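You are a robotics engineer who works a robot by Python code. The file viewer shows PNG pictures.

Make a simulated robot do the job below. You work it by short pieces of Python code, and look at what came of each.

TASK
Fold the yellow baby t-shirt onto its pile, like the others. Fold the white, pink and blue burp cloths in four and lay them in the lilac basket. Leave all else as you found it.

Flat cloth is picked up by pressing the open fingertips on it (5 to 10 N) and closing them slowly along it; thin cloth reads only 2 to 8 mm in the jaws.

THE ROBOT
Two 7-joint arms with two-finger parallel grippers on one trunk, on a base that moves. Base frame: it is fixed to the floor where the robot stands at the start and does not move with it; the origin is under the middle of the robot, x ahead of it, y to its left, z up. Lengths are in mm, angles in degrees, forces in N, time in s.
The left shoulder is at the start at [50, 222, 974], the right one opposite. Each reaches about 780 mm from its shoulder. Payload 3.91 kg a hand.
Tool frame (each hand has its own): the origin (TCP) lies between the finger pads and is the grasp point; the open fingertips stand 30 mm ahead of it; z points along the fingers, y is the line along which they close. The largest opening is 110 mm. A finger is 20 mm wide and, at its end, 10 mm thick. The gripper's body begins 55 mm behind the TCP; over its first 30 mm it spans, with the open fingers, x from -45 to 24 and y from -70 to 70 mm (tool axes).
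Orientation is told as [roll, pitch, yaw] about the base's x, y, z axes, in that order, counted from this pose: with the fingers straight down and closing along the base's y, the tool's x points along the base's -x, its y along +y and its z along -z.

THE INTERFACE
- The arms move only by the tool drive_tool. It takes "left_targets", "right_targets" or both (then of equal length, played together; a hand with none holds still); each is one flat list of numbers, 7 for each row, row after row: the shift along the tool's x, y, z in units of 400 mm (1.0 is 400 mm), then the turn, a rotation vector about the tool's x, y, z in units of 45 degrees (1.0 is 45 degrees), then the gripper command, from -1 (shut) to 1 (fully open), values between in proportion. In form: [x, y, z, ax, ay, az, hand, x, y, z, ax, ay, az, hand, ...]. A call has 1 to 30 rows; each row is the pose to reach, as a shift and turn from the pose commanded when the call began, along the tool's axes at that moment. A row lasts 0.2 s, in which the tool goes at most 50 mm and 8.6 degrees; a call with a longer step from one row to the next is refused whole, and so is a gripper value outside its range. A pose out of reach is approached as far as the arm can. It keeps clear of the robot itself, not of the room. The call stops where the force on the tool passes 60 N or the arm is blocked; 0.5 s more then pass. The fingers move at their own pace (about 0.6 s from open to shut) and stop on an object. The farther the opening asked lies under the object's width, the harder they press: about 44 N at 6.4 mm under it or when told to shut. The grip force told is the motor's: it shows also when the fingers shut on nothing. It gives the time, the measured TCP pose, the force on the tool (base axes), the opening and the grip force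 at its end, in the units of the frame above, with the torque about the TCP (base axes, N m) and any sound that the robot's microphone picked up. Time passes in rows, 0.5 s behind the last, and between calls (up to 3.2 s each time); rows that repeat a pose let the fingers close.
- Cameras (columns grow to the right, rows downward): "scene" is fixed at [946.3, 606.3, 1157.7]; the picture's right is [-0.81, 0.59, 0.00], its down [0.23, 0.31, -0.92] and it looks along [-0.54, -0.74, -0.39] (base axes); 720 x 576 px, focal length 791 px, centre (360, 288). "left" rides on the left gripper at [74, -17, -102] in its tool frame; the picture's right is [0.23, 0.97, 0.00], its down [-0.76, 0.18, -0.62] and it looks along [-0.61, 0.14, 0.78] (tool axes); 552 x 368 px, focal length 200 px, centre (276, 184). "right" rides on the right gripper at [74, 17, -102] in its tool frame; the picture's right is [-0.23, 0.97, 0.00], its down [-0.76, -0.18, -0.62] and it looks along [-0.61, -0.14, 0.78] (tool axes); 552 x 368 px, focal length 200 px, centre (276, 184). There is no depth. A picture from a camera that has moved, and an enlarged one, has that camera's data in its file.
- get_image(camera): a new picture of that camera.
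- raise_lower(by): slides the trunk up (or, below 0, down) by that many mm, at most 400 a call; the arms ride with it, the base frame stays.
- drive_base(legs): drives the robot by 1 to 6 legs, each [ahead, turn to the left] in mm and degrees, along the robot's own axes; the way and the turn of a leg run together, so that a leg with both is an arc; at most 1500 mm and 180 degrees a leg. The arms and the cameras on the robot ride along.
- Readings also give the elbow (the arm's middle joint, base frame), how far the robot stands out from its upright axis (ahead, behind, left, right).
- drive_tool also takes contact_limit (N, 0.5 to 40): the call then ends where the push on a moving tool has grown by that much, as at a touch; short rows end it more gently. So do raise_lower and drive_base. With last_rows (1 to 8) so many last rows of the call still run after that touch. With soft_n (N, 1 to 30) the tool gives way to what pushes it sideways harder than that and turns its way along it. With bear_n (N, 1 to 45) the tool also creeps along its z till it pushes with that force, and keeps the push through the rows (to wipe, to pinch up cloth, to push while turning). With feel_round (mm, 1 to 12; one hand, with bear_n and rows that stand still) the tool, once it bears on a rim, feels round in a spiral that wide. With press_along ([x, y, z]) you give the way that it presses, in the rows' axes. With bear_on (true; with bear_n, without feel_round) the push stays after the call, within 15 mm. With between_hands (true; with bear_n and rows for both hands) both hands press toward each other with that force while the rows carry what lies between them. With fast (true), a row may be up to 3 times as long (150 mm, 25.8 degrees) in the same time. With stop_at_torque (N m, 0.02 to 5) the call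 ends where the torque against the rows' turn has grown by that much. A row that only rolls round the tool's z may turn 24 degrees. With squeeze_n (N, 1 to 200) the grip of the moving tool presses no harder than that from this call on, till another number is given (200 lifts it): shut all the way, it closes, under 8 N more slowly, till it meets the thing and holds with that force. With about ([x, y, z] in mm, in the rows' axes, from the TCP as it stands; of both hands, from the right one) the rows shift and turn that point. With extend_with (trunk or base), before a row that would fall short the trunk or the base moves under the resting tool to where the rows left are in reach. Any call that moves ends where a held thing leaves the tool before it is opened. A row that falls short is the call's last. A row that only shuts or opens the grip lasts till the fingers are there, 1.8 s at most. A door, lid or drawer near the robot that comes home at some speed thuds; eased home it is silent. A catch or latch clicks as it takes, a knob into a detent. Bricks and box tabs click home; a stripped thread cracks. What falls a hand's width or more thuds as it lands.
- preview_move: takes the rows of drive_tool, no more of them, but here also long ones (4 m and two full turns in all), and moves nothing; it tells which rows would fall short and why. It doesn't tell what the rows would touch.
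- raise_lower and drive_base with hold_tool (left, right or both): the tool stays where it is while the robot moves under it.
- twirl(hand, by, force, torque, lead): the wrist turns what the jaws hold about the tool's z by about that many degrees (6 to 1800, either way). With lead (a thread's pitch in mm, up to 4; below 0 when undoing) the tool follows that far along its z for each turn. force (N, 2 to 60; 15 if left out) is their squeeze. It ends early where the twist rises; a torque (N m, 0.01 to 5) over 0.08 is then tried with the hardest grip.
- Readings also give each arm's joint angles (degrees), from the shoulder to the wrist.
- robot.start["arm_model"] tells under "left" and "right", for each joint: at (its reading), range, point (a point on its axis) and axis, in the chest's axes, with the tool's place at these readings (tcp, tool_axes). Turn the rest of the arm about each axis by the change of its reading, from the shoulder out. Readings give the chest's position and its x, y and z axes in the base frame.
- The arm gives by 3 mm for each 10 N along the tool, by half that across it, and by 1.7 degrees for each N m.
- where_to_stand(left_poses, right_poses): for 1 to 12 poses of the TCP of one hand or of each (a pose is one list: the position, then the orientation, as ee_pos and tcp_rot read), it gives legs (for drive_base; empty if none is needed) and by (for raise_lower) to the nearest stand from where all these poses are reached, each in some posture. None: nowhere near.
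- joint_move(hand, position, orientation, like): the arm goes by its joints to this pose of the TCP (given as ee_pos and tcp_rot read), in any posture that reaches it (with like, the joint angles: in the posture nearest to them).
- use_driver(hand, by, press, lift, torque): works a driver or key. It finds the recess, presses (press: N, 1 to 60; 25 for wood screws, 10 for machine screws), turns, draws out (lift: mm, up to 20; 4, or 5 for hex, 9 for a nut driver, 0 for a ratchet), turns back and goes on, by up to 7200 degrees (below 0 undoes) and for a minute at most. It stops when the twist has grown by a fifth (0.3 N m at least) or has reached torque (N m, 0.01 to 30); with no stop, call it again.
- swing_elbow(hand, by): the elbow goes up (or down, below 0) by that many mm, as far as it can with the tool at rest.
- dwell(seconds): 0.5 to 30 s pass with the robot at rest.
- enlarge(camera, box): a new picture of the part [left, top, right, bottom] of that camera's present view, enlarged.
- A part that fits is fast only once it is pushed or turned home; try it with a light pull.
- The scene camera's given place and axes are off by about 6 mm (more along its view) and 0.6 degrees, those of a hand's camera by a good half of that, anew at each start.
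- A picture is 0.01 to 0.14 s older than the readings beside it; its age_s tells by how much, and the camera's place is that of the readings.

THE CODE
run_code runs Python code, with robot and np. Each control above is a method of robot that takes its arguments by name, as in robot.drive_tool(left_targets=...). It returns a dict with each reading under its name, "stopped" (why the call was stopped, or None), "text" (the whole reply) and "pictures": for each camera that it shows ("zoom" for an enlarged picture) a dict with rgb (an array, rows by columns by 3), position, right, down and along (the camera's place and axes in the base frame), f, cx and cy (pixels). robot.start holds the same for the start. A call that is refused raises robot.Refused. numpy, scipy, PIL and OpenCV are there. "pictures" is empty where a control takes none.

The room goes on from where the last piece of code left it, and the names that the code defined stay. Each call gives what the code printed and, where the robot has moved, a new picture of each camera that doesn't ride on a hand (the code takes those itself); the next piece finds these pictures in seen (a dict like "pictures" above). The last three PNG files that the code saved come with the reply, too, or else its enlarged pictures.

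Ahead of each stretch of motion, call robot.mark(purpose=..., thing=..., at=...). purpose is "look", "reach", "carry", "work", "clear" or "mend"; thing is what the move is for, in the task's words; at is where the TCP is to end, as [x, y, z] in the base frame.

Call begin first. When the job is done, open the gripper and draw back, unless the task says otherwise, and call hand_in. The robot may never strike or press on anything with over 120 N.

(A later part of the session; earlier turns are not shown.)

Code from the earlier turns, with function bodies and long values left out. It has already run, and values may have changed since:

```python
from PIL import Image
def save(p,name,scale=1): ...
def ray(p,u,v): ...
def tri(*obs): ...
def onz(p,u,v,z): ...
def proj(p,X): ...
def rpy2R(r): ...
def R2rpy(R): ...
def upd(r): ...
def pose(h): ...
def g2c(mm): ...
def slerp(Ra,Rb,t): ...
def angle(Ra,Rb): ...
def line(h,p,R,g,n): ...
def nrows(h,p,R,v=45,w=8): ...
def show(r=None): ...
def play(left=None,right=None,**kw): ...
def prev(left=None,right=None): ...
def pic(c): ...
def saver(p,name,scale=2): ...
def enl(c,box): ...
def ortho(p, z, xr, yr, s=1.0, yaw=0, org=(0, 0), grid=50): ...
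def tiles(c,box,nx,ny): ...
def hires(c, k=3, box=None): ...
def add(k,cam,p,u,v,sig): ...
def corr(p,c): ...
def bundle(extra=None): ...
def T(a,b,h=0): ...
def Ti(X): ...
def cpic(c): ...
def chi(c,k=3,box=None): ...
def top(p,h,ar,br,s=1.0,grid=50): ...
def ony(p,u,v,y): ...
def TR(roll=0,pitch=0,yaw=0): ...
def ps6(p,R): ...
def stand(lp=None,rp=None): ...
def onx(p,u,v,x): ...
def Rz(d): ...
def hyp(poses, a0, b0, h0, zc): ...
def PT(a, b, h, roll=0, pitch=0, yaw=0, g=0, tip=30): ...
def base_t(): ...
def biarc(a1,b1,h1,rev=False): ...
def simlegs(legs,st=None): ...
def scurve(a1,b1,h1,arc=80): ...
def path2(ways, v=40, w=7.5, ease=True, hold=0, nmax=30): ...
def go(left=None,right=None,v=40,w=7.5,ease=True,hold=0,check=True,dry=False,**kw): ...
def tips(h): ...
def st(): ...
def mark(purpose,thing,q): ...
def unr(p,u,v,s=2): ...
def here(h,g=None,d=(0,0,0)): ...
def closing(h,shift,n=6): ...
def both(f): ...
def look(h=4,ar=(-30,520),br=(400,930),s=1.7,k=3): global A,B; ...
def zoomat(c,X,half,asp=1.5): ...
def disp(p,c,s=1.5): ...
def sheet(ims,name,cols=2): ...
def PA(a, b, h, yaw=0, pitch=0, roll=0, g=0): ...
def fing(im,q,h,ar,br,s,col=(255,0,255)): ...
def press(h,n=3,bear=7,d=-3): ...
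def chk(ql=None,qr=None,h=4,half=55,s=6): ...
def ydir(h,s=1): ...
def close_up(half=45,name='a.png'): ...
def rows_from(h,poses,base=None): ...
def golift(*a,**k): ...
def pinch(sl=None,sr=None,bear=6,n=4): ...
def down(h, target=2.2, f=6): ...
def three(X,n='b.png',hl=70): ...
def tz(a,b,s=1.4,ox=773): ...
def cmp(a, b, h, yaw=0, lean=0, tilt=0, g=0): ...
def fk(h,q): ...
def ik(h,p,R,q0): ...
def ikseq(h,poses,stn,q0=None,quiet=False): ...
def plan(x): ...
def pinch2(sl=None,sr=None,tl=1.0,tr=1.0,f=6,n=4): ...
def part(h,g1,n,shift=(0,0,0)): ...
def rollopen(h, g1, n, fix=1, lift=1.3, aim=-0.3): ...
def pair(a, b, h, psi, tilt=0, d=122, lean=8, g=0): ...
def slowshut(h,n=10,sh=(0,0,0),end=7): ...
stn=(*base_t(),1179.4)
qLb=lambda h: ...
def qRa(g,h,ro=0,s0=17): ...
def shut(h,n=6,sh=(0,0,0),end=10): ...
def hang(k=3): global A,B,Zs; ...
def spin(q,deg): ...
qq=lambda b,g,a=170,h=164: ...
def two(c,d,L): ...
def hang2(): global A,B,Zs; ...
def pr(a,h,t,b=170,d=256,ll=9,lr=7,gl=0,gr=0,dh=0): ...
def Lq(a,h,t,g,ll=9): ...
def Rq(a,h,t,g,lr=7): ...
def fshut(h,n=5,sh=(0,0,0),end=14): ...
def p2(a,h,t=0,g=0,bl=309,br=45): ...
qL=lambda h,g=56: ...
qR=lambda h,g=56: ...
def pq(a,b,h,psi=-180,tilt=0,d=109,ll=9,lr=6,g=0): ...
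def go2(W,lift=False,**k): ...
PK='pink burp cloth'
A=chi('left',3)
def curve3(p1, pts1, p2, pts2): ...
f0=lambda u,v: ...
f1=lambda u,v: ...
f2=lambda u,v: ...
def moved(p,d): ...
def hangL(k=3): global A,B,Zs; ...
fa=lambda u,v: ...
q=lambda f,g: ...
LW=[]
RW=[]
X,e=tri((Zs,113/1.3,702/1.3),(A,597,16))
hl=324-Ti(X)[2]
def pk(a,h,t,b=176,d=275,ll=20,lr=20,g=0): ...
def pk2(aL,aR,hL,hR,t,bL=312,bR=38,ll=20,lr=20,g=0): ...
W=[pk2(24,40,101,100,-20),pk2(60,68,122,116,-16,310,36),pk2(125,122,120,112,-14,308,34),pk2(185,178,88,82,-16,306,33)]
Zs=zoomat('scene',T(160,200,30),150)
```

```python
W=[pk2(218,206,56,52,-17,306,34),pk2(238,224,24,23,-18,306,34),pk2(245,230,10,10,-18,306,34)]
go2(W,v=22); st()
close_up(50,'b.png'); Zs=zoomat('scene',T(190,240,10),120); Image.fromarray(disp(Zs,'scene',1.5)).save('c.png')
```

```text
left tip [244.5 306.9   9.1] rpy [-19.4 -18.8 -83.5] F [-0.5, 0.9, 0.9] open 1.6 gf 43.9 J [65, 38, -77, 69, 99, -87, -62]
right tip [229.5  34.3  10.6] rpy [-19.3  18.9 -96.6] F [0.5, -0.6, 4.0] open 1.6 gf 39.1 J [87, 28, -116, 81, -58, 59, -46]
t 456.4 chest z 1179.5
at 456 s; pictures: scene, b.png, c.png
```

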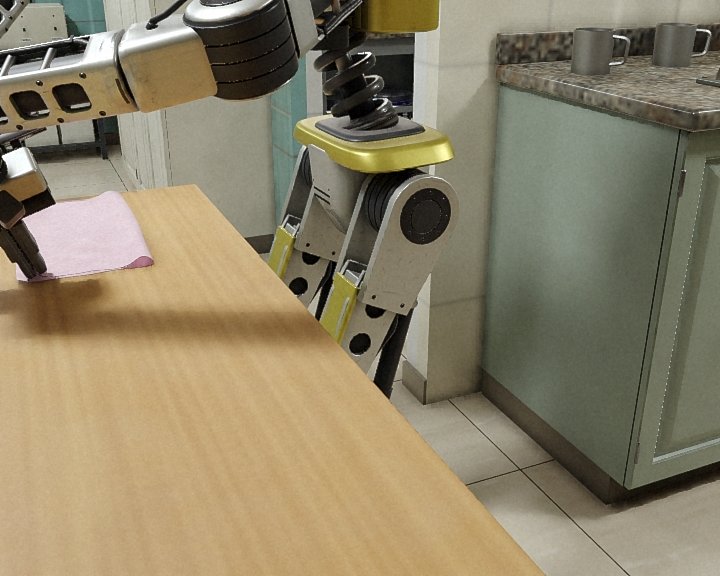

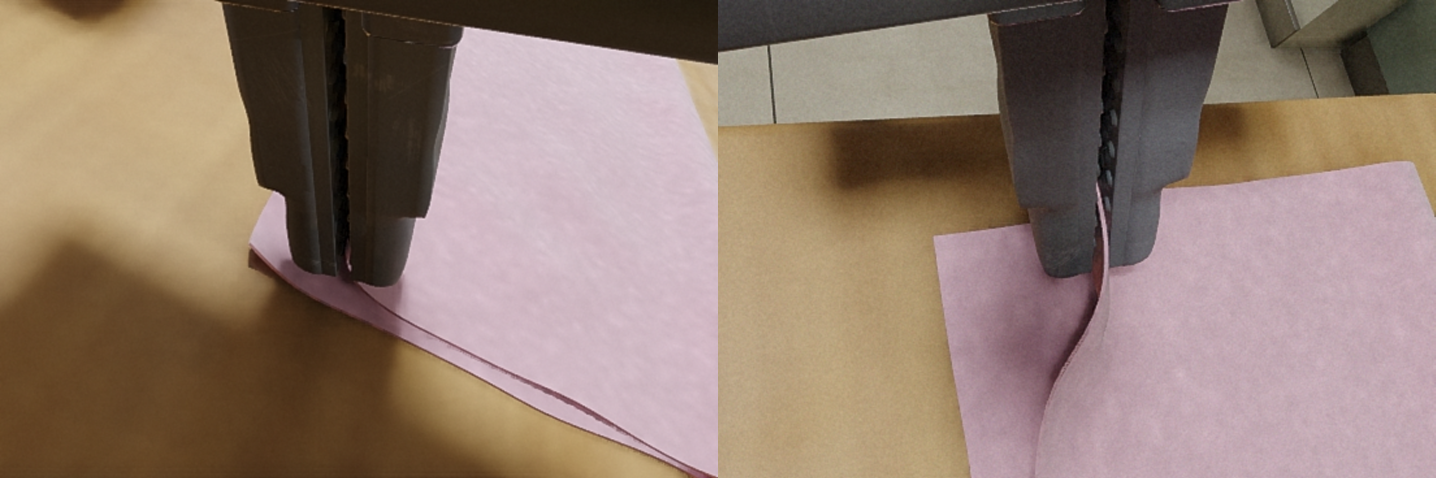

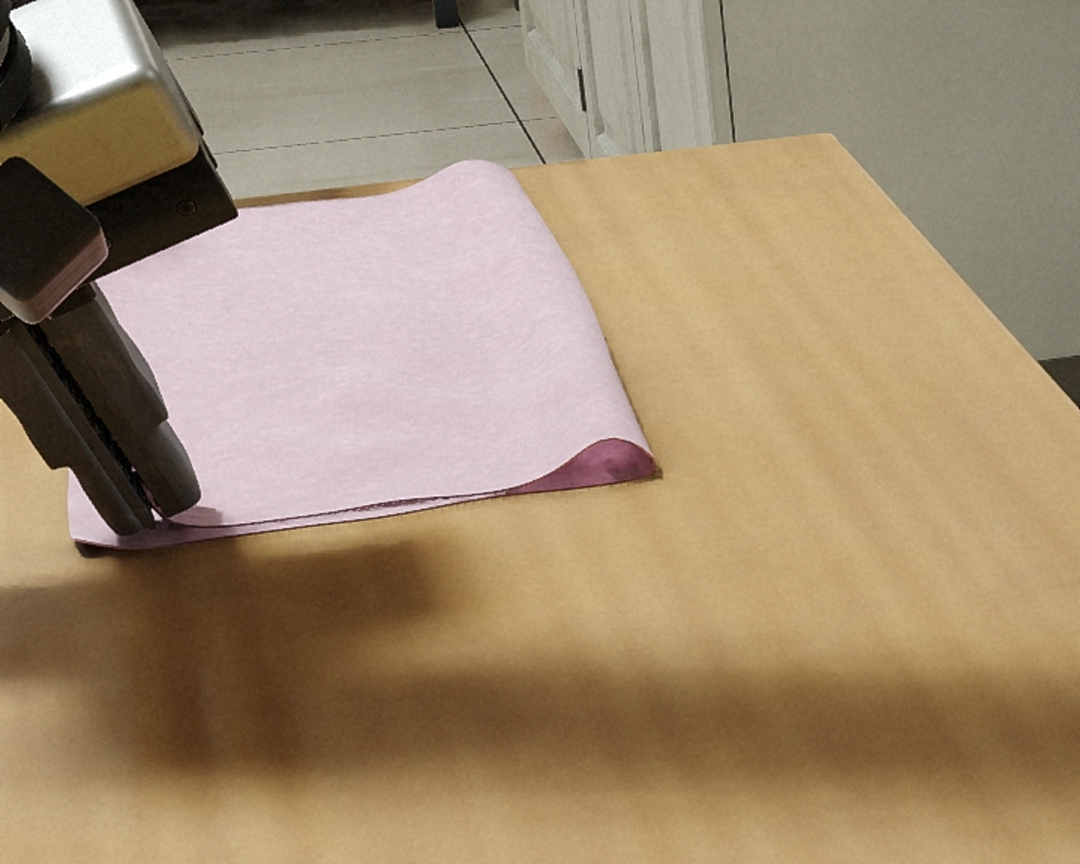

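```python
W=[pk2(247,231,10,10,-18,309,34),pk2(248,232,11,11,-17,309,34,g=10),pk2(252,236,14,14,-15,309,34,g=22),pk2(257,241,19,19,-12,309,34,g=32),pk2(259,243,30,30,-9,309,34,18,18,g=38),pk2(257,240,50,50,-5,306,37,15,15,g=42)]
mark('clear',PK,W[-1][1]); play(left=[x[0] for x in W],right=[x[1] for x in W])
W=[pair(225,172,85,-110,0,235,10,48),pair(200,171,90,-148,0,170,8,54),pair(190,170,75,-180,0,130,8,56)]
mark('reach',PK,pair(190,170,3,-180,0,130,8,54)[1]); go2(W); st()
look(3,(80,300),(0,350),3)
```

```text
left tip [253.7 169.9  74.8] rpy [  0.   -8.3 179.5] F [0.3, 2.2, -0.9] open 54.2 gf 0.0 J [77, 18, -84, 78, 85, -94, -123]
right tip [124.5 170.3  75.6] rpy [ 1.000e-01  8.000e+00 -1.798e+02] F [0.2, -0.6, 2.0] open 57.0 gf 0.1 J [115, -9, -124, 105, -80, 52, 108]
t 461.5 chest z 1179.8
at 462 s; pictures: scene, a.png, b.png
```

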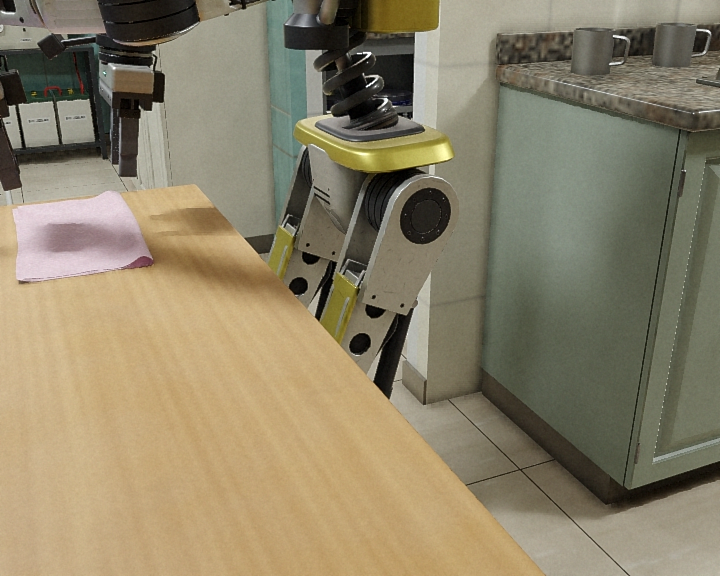

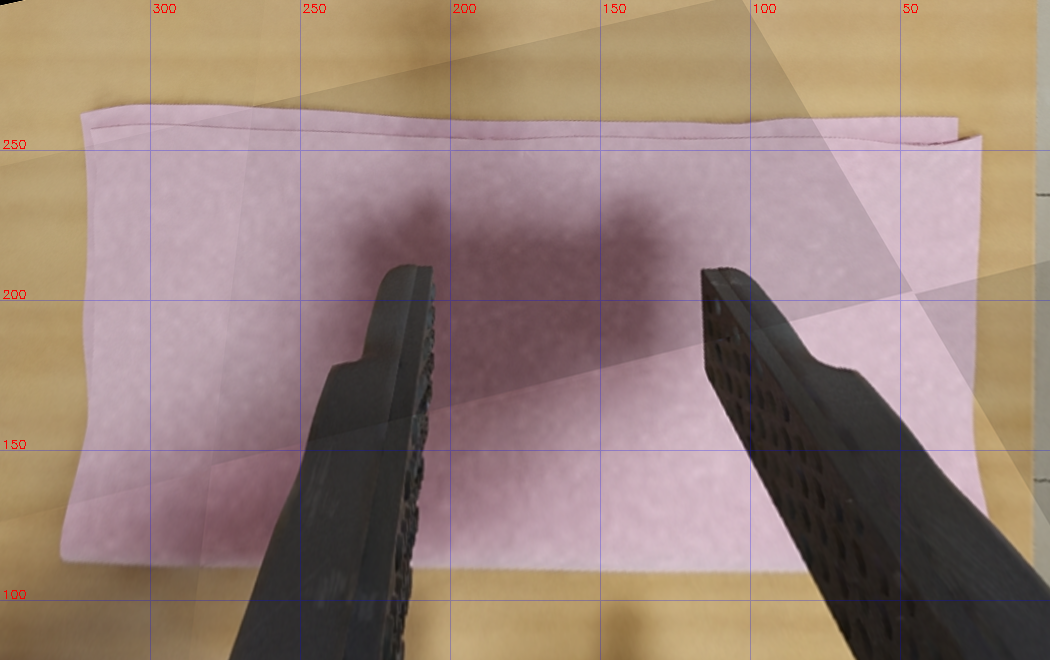

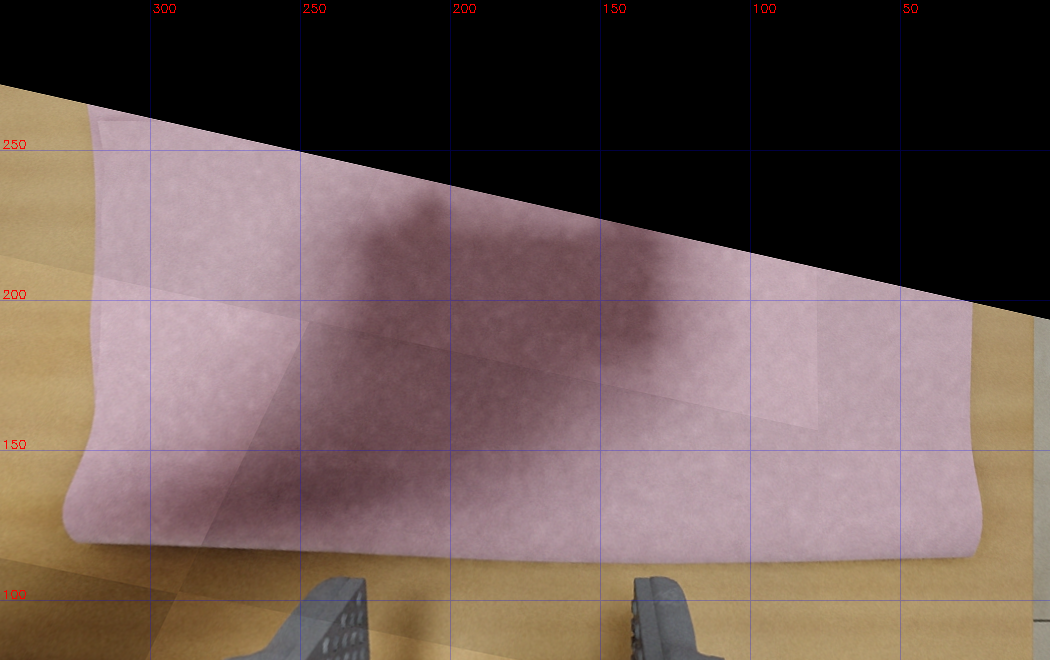

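```python
qL=lambda h,g=54: PA(242,173,h,-180,-5,0,g); qR=lambda h,g=54: PA(124,173,h,-180,5,0,g)
go(left=[qL(18)],right=[qR(22)],v=30)
play(left=[qL(9),qL(4),qL(1),qL(-0.4),qL(-0.4)],right=[qR(12),qR(5),qR(1),qR(-0.4),qR(-0.4)]); st()
A1=chi('left',2); B1=chi('right',2); S1=zoomat('scene',T(185,190,5),120)
play(left=fshut('left',5,(0,0,-0.4),22),right=fshut('right',5,(0,0,-0.4),22)); st()
A2_=chi('left',2); B2_=chi('right',2); S2=zoomat('scene',T(185,190,5),120)
sheet([top(p,3,(90,290),(0,350),2.2) for p in (A1,A2_,B1,B2_)],'a.png')
sheet([disp(S1,'scene',1.1),disp(S2,'scene',1.1)],'c.png'); close_up(40,'b.png')
```

```text
left tip [242.9 173.    2.6] rpy [-1.000e-01 -4.600e+00  1.798e+02] F [-1.2, 1.1, 5.2] open 53.9 gf 0.1 J [71, 20, -89, 81, 77, -84, -121]
right tip [124.2 172.3   2. ] rpy [1.000e-01 5.100e+00 1.798e+02] F [-1.2, -1.3, 4.2] open 53.9 gf 0.0 J [99, -8, -126, 98, -90, 54, 108]
t 463.7 chest z 1179.3
left tip [242.8 172.6   2.7] rpy [ -0.2  -4.6 179.9] F [0.0, -0.1, 6.7] open 9.0 gf 43.9 J [71, 20, -89, 81, 77, -84, -121]
right tip [124.4 172.7   2. ] rpy [  0.    5.2 179.6] F [1.5, 0.2, 5.2] open 3.1 gf 16.6 J [99, -9, -126, 98, -91, 54, 108]
t 471.3 chest z 1179.2
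at 471 s; pictures: scene, a.png, c.png, b.png
```

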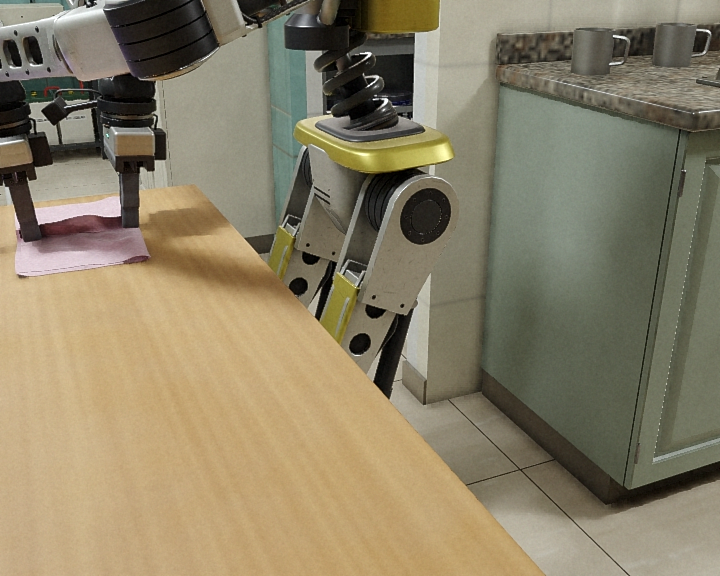

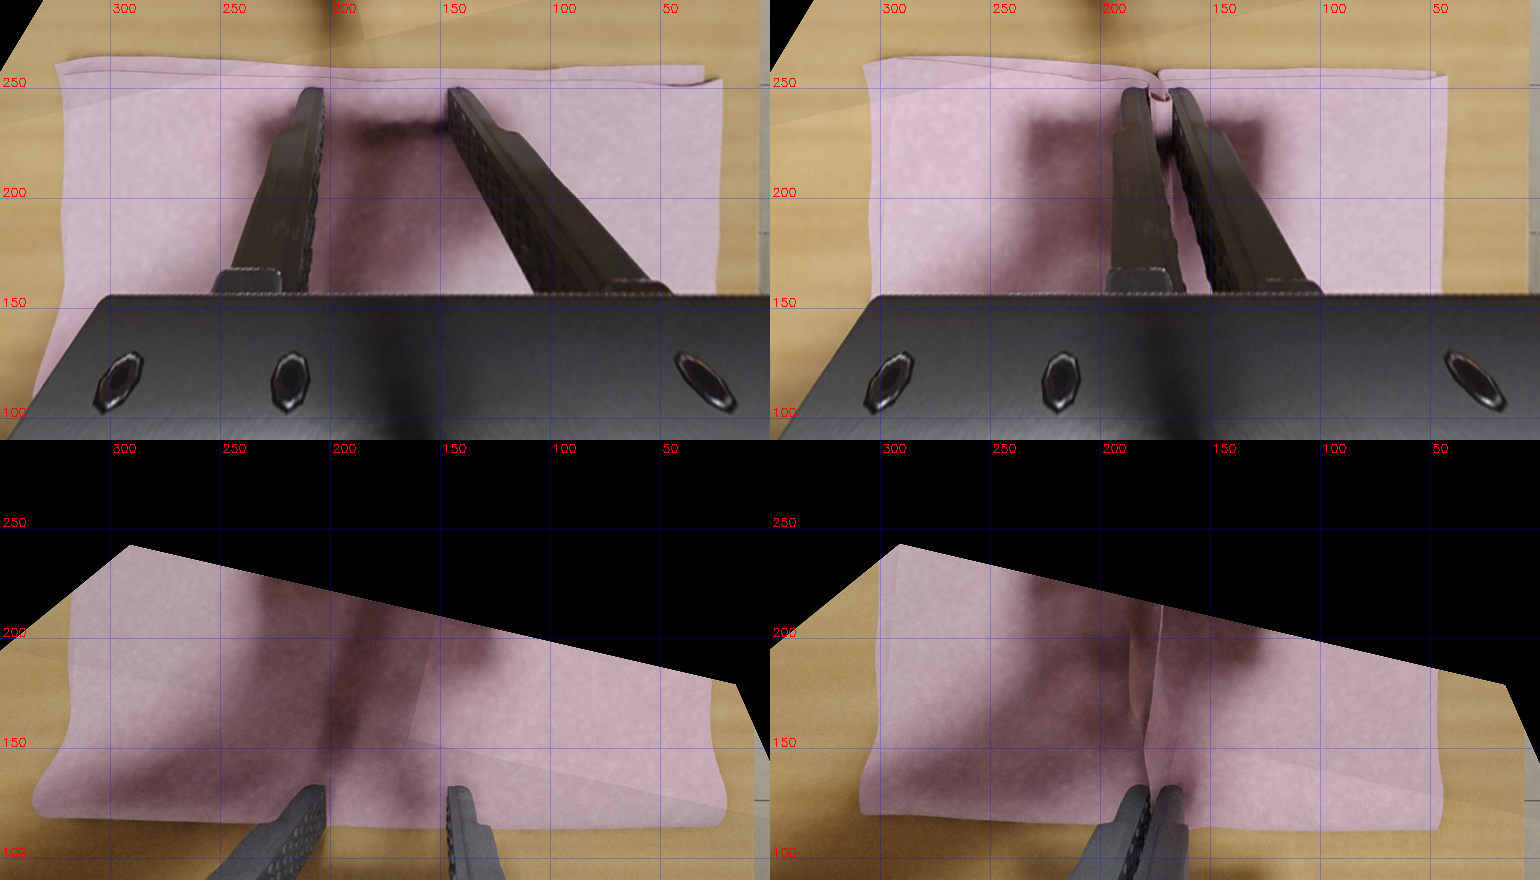

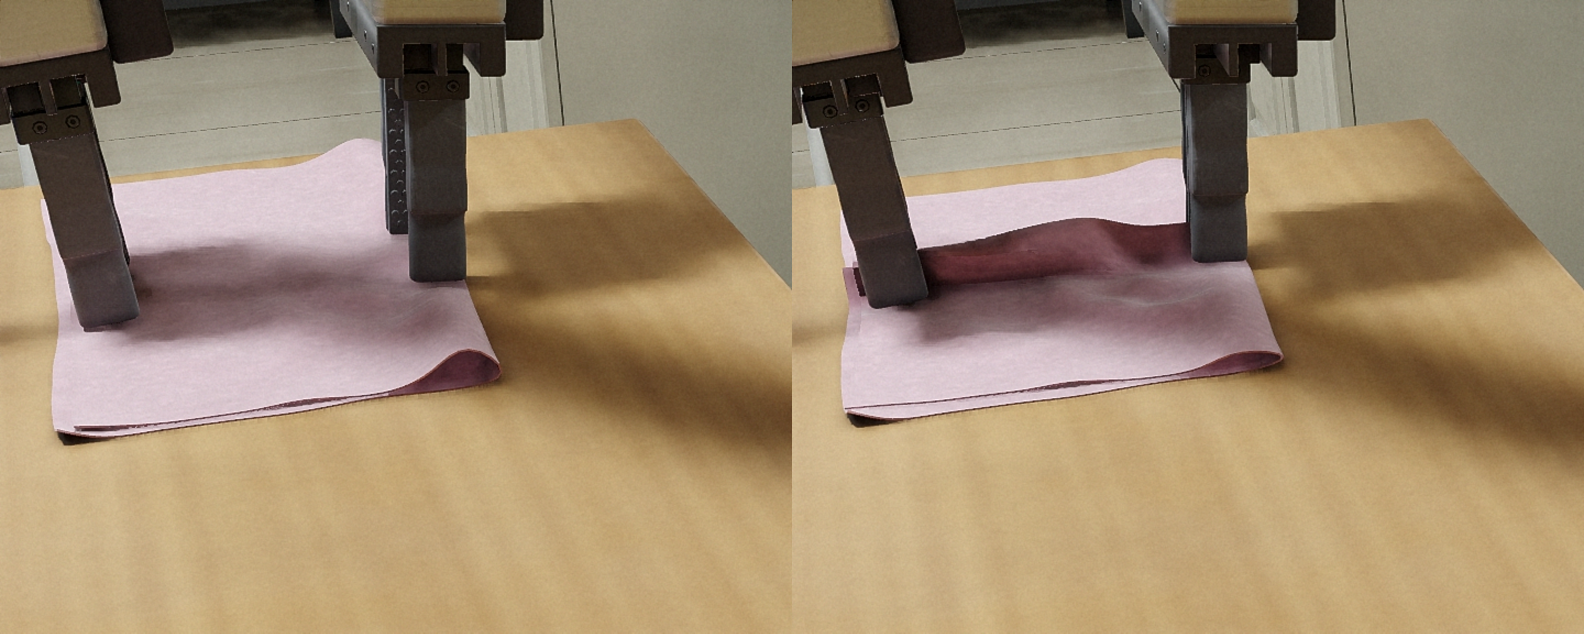

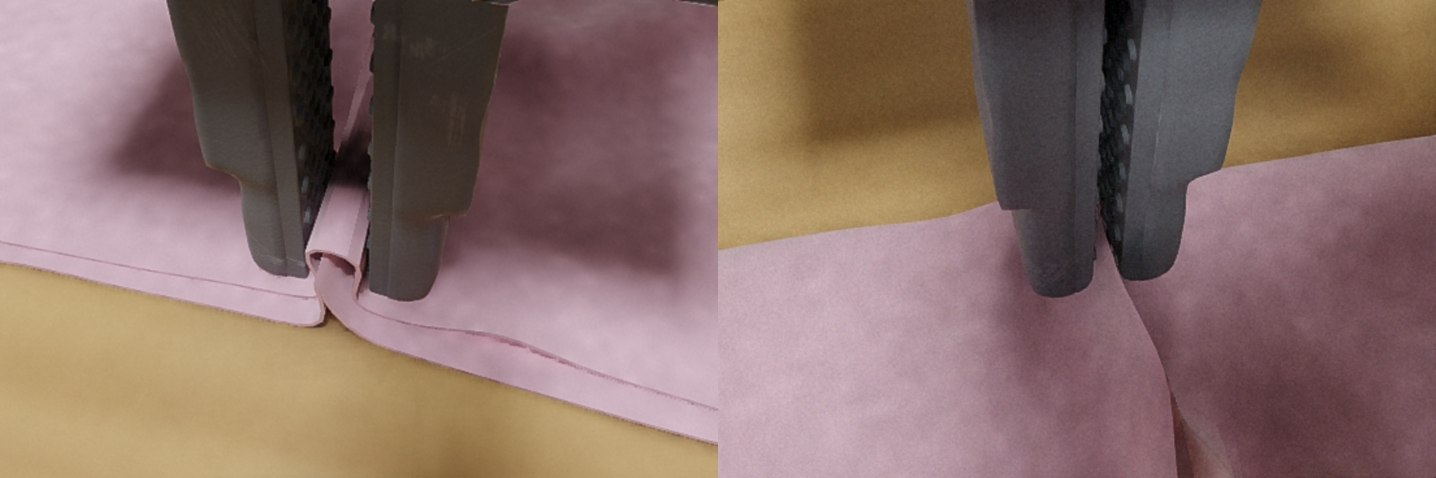

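```python
ql=lambda g,ro:PA(242.5,172.6,0.0+np.sin(np.radians(ro))*(g/2+3),-180,-5,ro,g)
mark('reach',PK,ql(0,0))
play(left=[ql(17,0),ql(17,4),ql(17,8),ql(0,8),ql(0,8)]); st()
close_up(35,'b.png')
```

```text
left tip [243.1 173.6   4.4] rpy [  8.1  -4.9 180. ] F [-1.6, 1.8, 14.4] open 9.0 gf 44.4 J [69, 24, -86, 83, 80, -80, -124]
right tip [124.4 172.7   2. ] rpy [  0.    5.2 179.6] F [1.3, 0.4, 5.1] open 3.1 gf 16.0 J [99, -9, -126, 98, -90, 54, 108]
t 472.8 chest z 1179.2
at 473 s; pictures: scene, b.png
```

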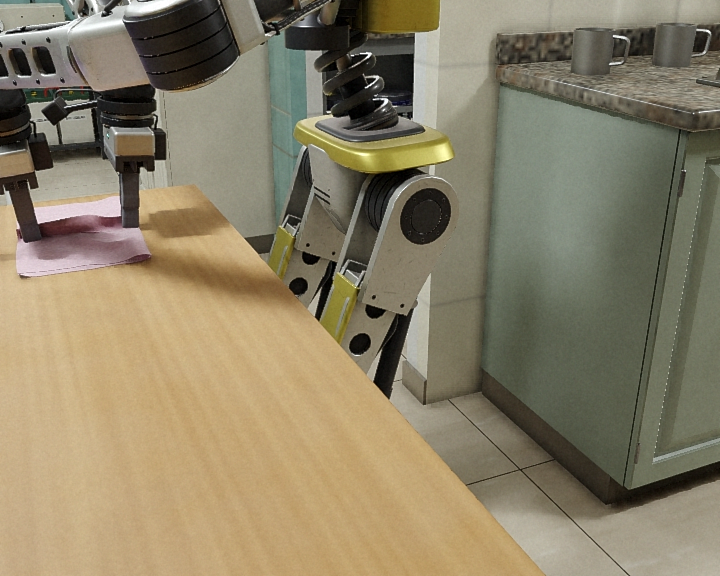

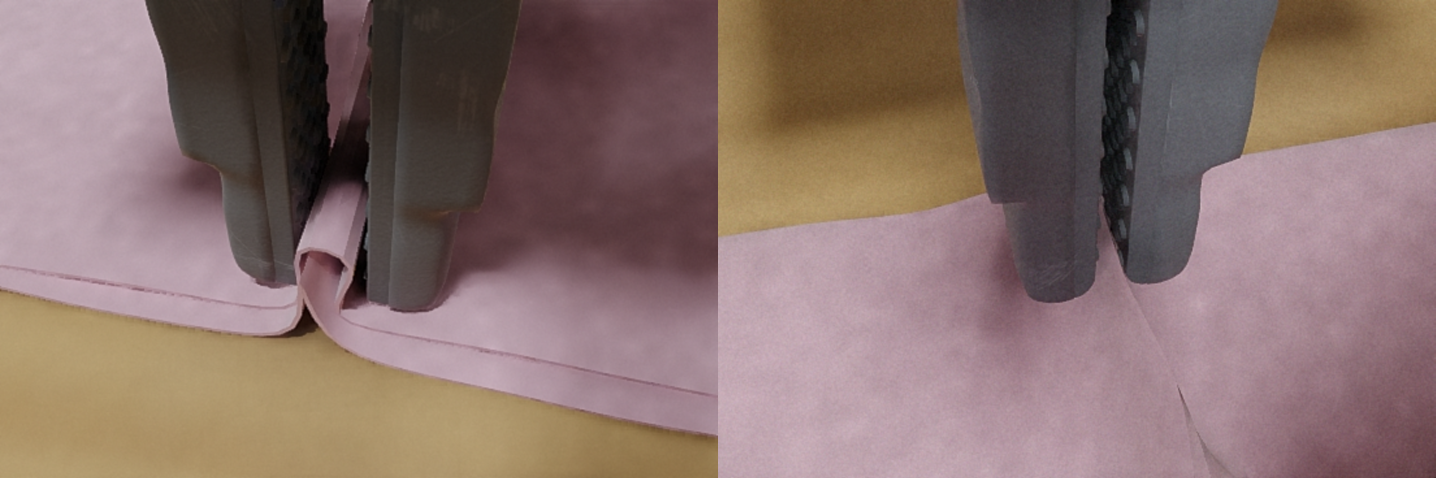

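```python
ql=lambda g,h,b=176.3,ro=0:PA(242.5,b,h,-180,-5,ro,g)
golift(left=[ql(16,6,173,4),ql(30,7,175.5)],v=6,w=4,ease=False,check=False)
play(left=[ql(30,4),ql(30,1),ql(30,-0.2),ql(24,-0.3),ql(18,-0.4),ql(0,-0.5),ql(0,-0.5)]); st()
A2_=chi('left',2); B2_=chi('right',2); sheet([top(p,3,(90,290),(0,350),2.2) for p in (A2_,B2_)],'a.png')
close_up(35,'b.png')
```

```text
left tip [243.1 175.5   2.6] rpy [-1.0e-01 -4.7e+00  1.8e+02] F [1.4, 1.1, 5.6] open 9.3 gf 43.1 J [71, 20, -89, 81, 77, -85, -121]
right tip [124.5 172.7   2. ] rpy [  0.    5.1 179.6] F [0.8, 0.7, 5.3] open 3.1 gf 16.1 J [99, -9, -126, 98, -90, 54, 108]
t 476.3 chest z 1179.2
at 476 s; pictures: scene, a.png, b.png
```

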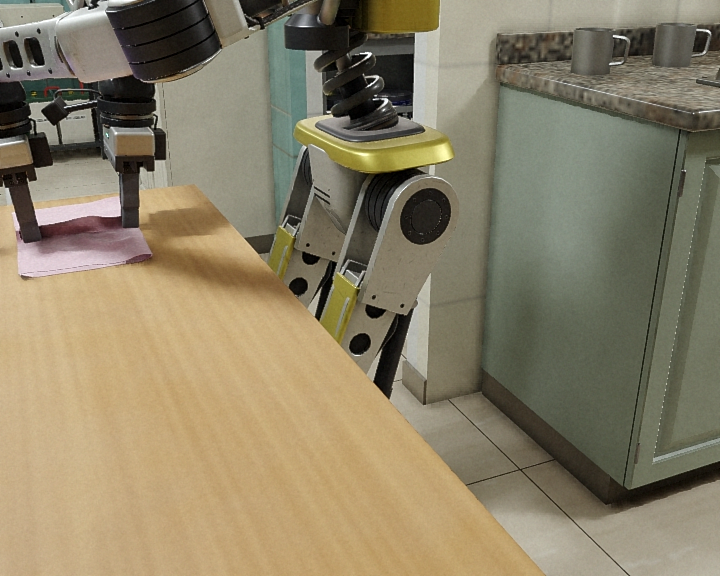

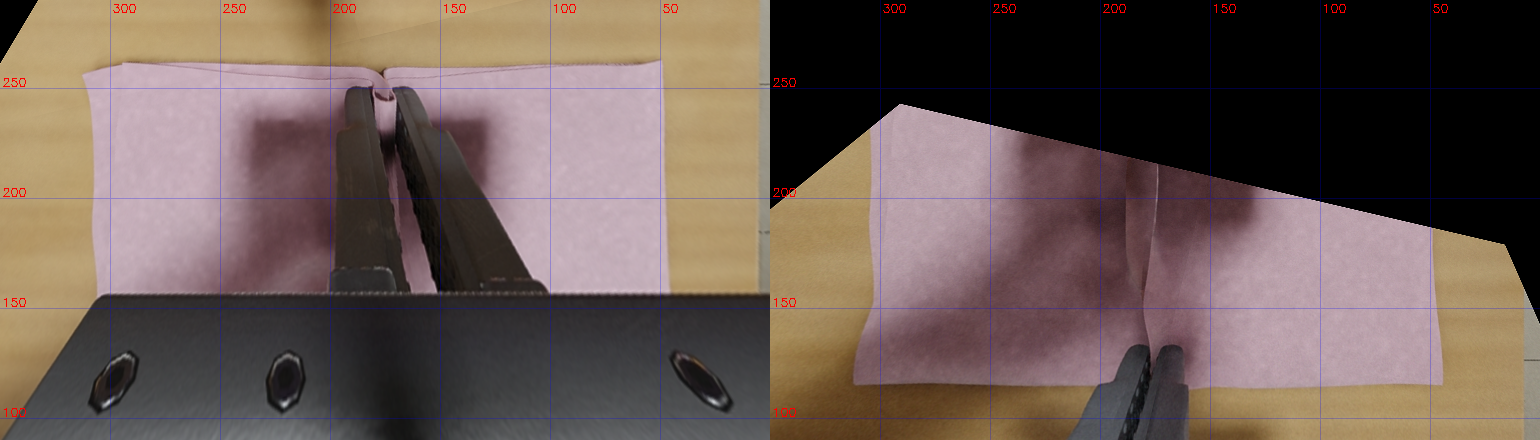

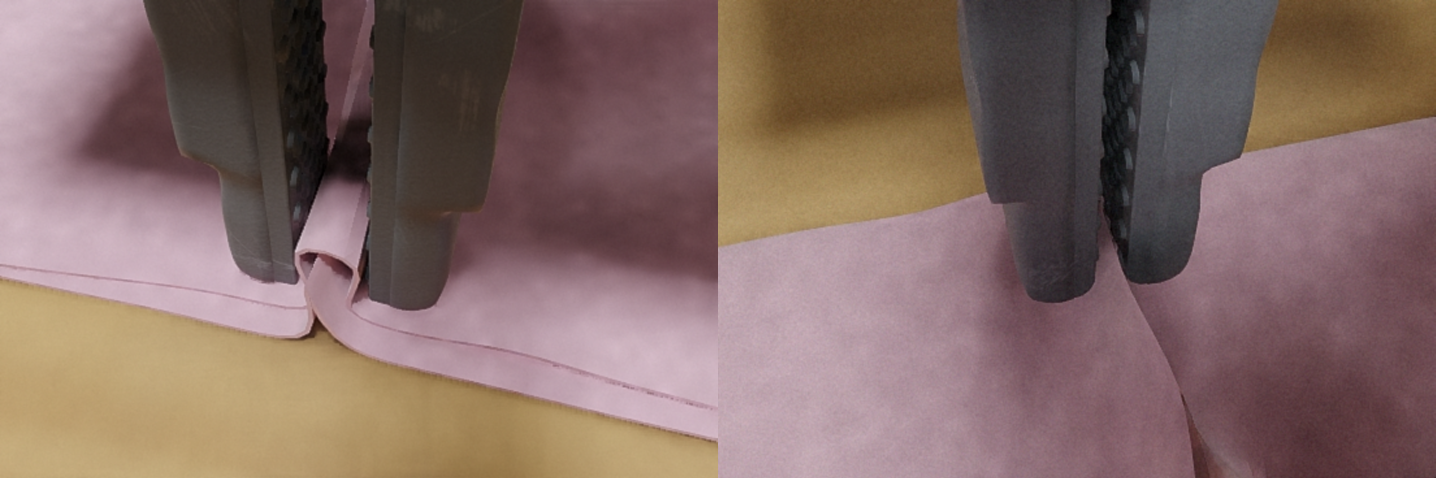

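```python
Zr=zoomat('right',T(185,175,15),45); Zl=zoomat('left',T(225,175,15),30); Zs=zoomat('scene',T(190,175,12),60)
Image.fromarray(Zr['rgb']).resize((1104,736),Image.LANCZOS).save('b.png'); Image.fromarray(Zl['rgb']).resize((1104,736),Image.LANCZOS).save('a.png'); Image.fromarray(disp(Zs,'scene',1.5)).save('c.png')
```

```text
at 476 s; pictures: b.png, a.png, c.png
```

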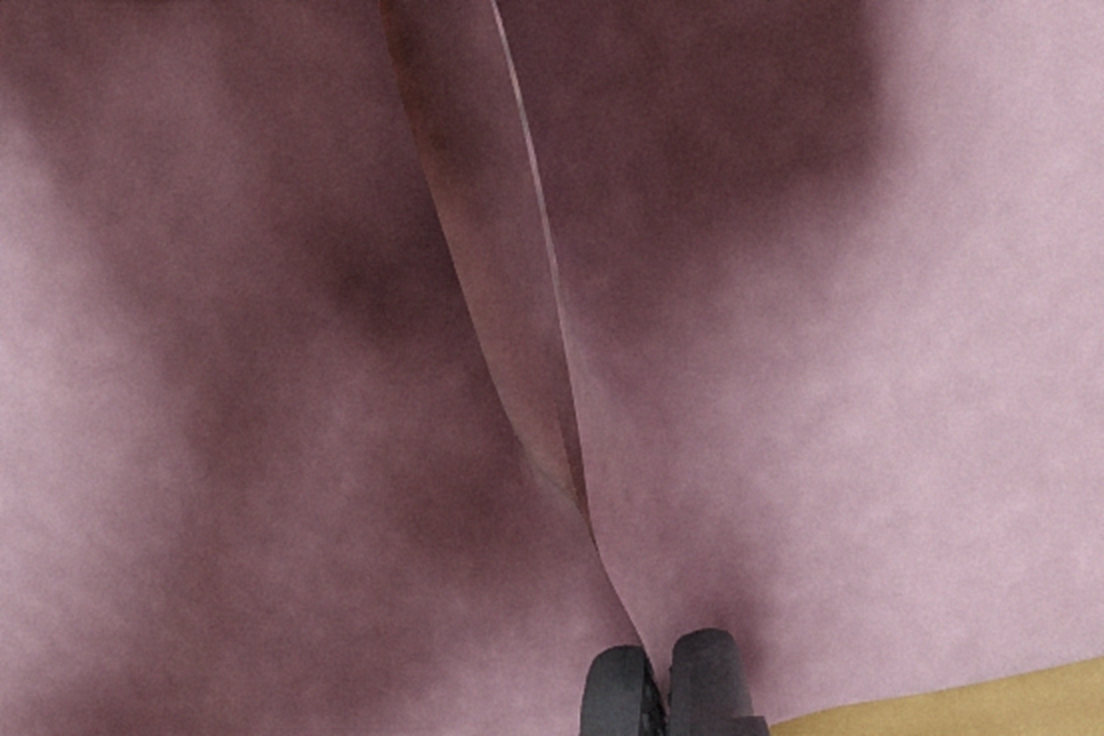

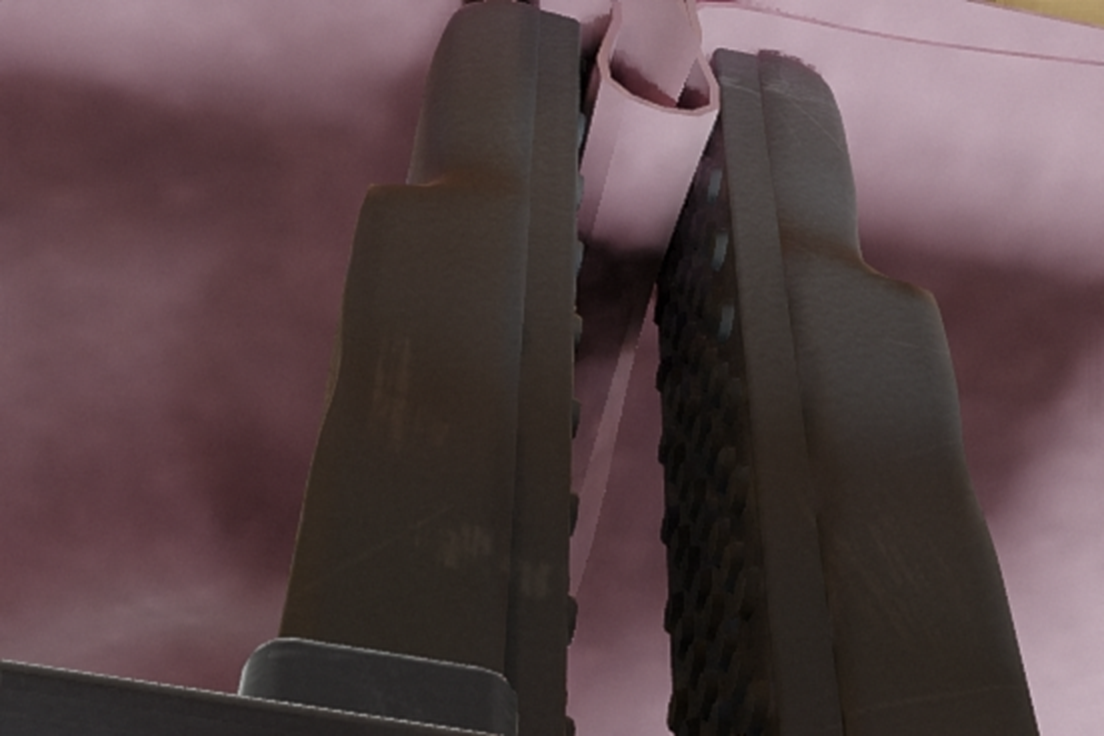

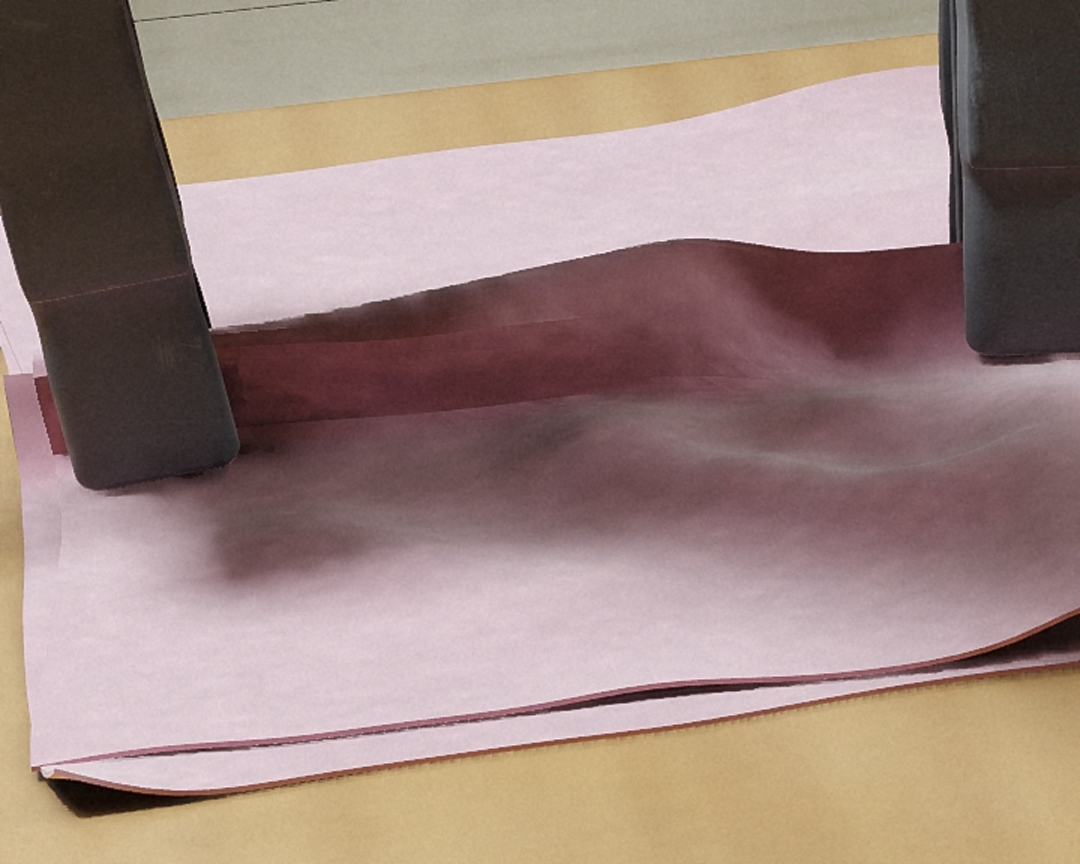

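```python
ql=lambda g,h,b=169.3,a=249:PA(a,b,h,-180,-4,0,g)
golift(left=[ql(18,7,174,244),ql(40,8,170,248)],v=6,w=4,ease=False,check=False)
play(left=[ql(40,4),ql(40,0.8),ql(40,-0.8),ql(34,-0.8),ql(28,-0.8),ql(22,-0.8),ql(0,-0.8),ql(0,-0.8)]); st()
A2_=chi('left',2); B2_=chi('right',2); sheet([top(p,3,(90,290),(0,350),2.2) for p in (A2_,B2_)],'a.png')
close_up(35,'b.png')
```

```text
left tip [250.4 169.3   2.5] rpy [ 1.0e-01 -3.8e+00  1.8e+02] F [-0.9, 2.5, 4.4] open 9.6 gf 43.3 J [71, 19, -88, 80, 76, -84, -121]
right tip [124.4 172.8   2. ] rpy [  0.    5.1 179.6] F [1.1, 0.0, 5.6] open 3.1 gf 16.6 J [99, -9, -126, 98, -90, 54, 108]
t 479.9 chest z 1179.2
at 480 s; pictures: scene, a.png, b.png
```

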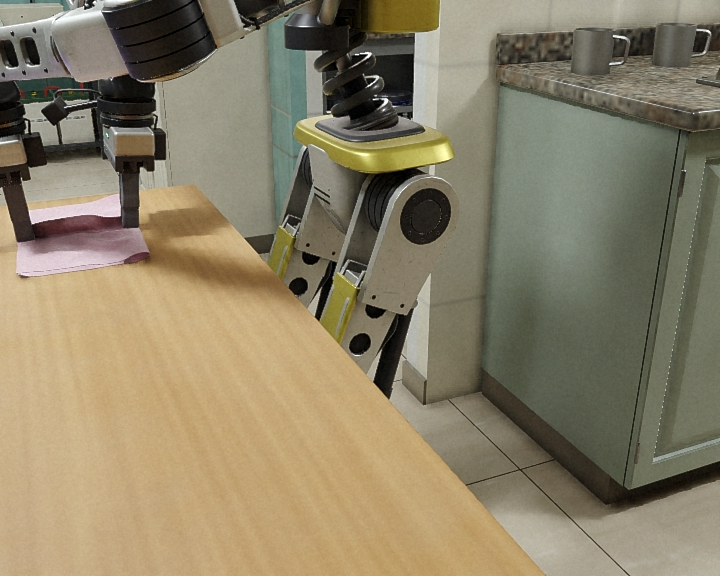

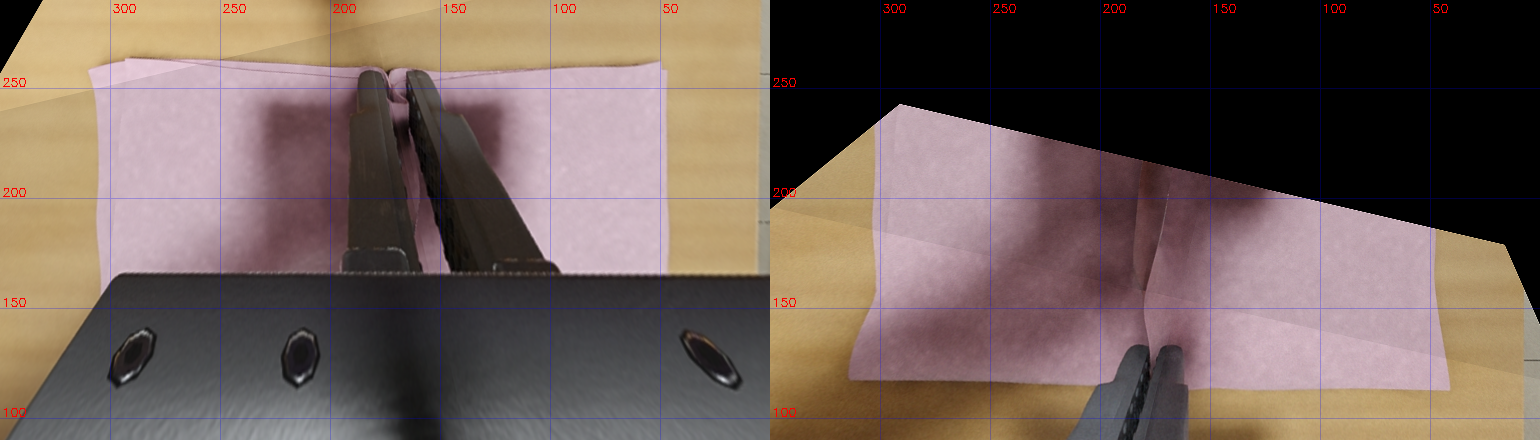

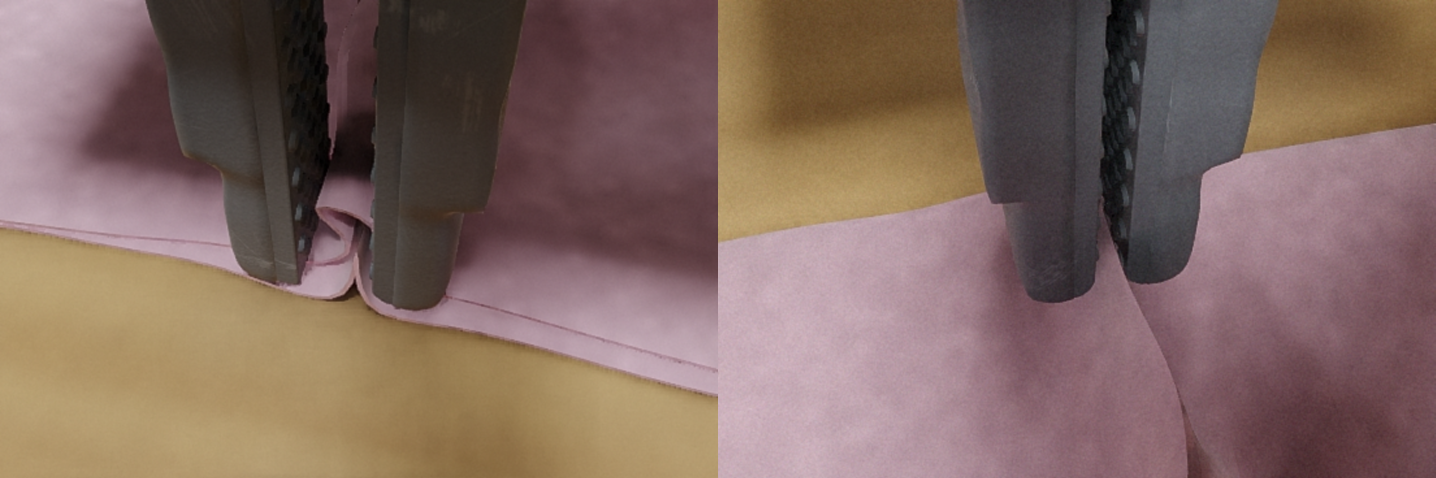

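```python
Zr=zoomat('right',T(185,175,15),45); Zl=zoomat('left',T(245,170,12),20); Zs=zoomat('scene',T(190,175,12),60)
Image.fromarray(Zr['rgb']).resize((1104,736),Image.LANCZOS).save('b.png'); Image.fromarray(disp(Zl,'left',2)).save('a.png'); Image.fromarray(disp(Zs,'scene',1.5)).save('c.png')
```

```text
at 480 s; pictures: b.png, a.png, c.png
```

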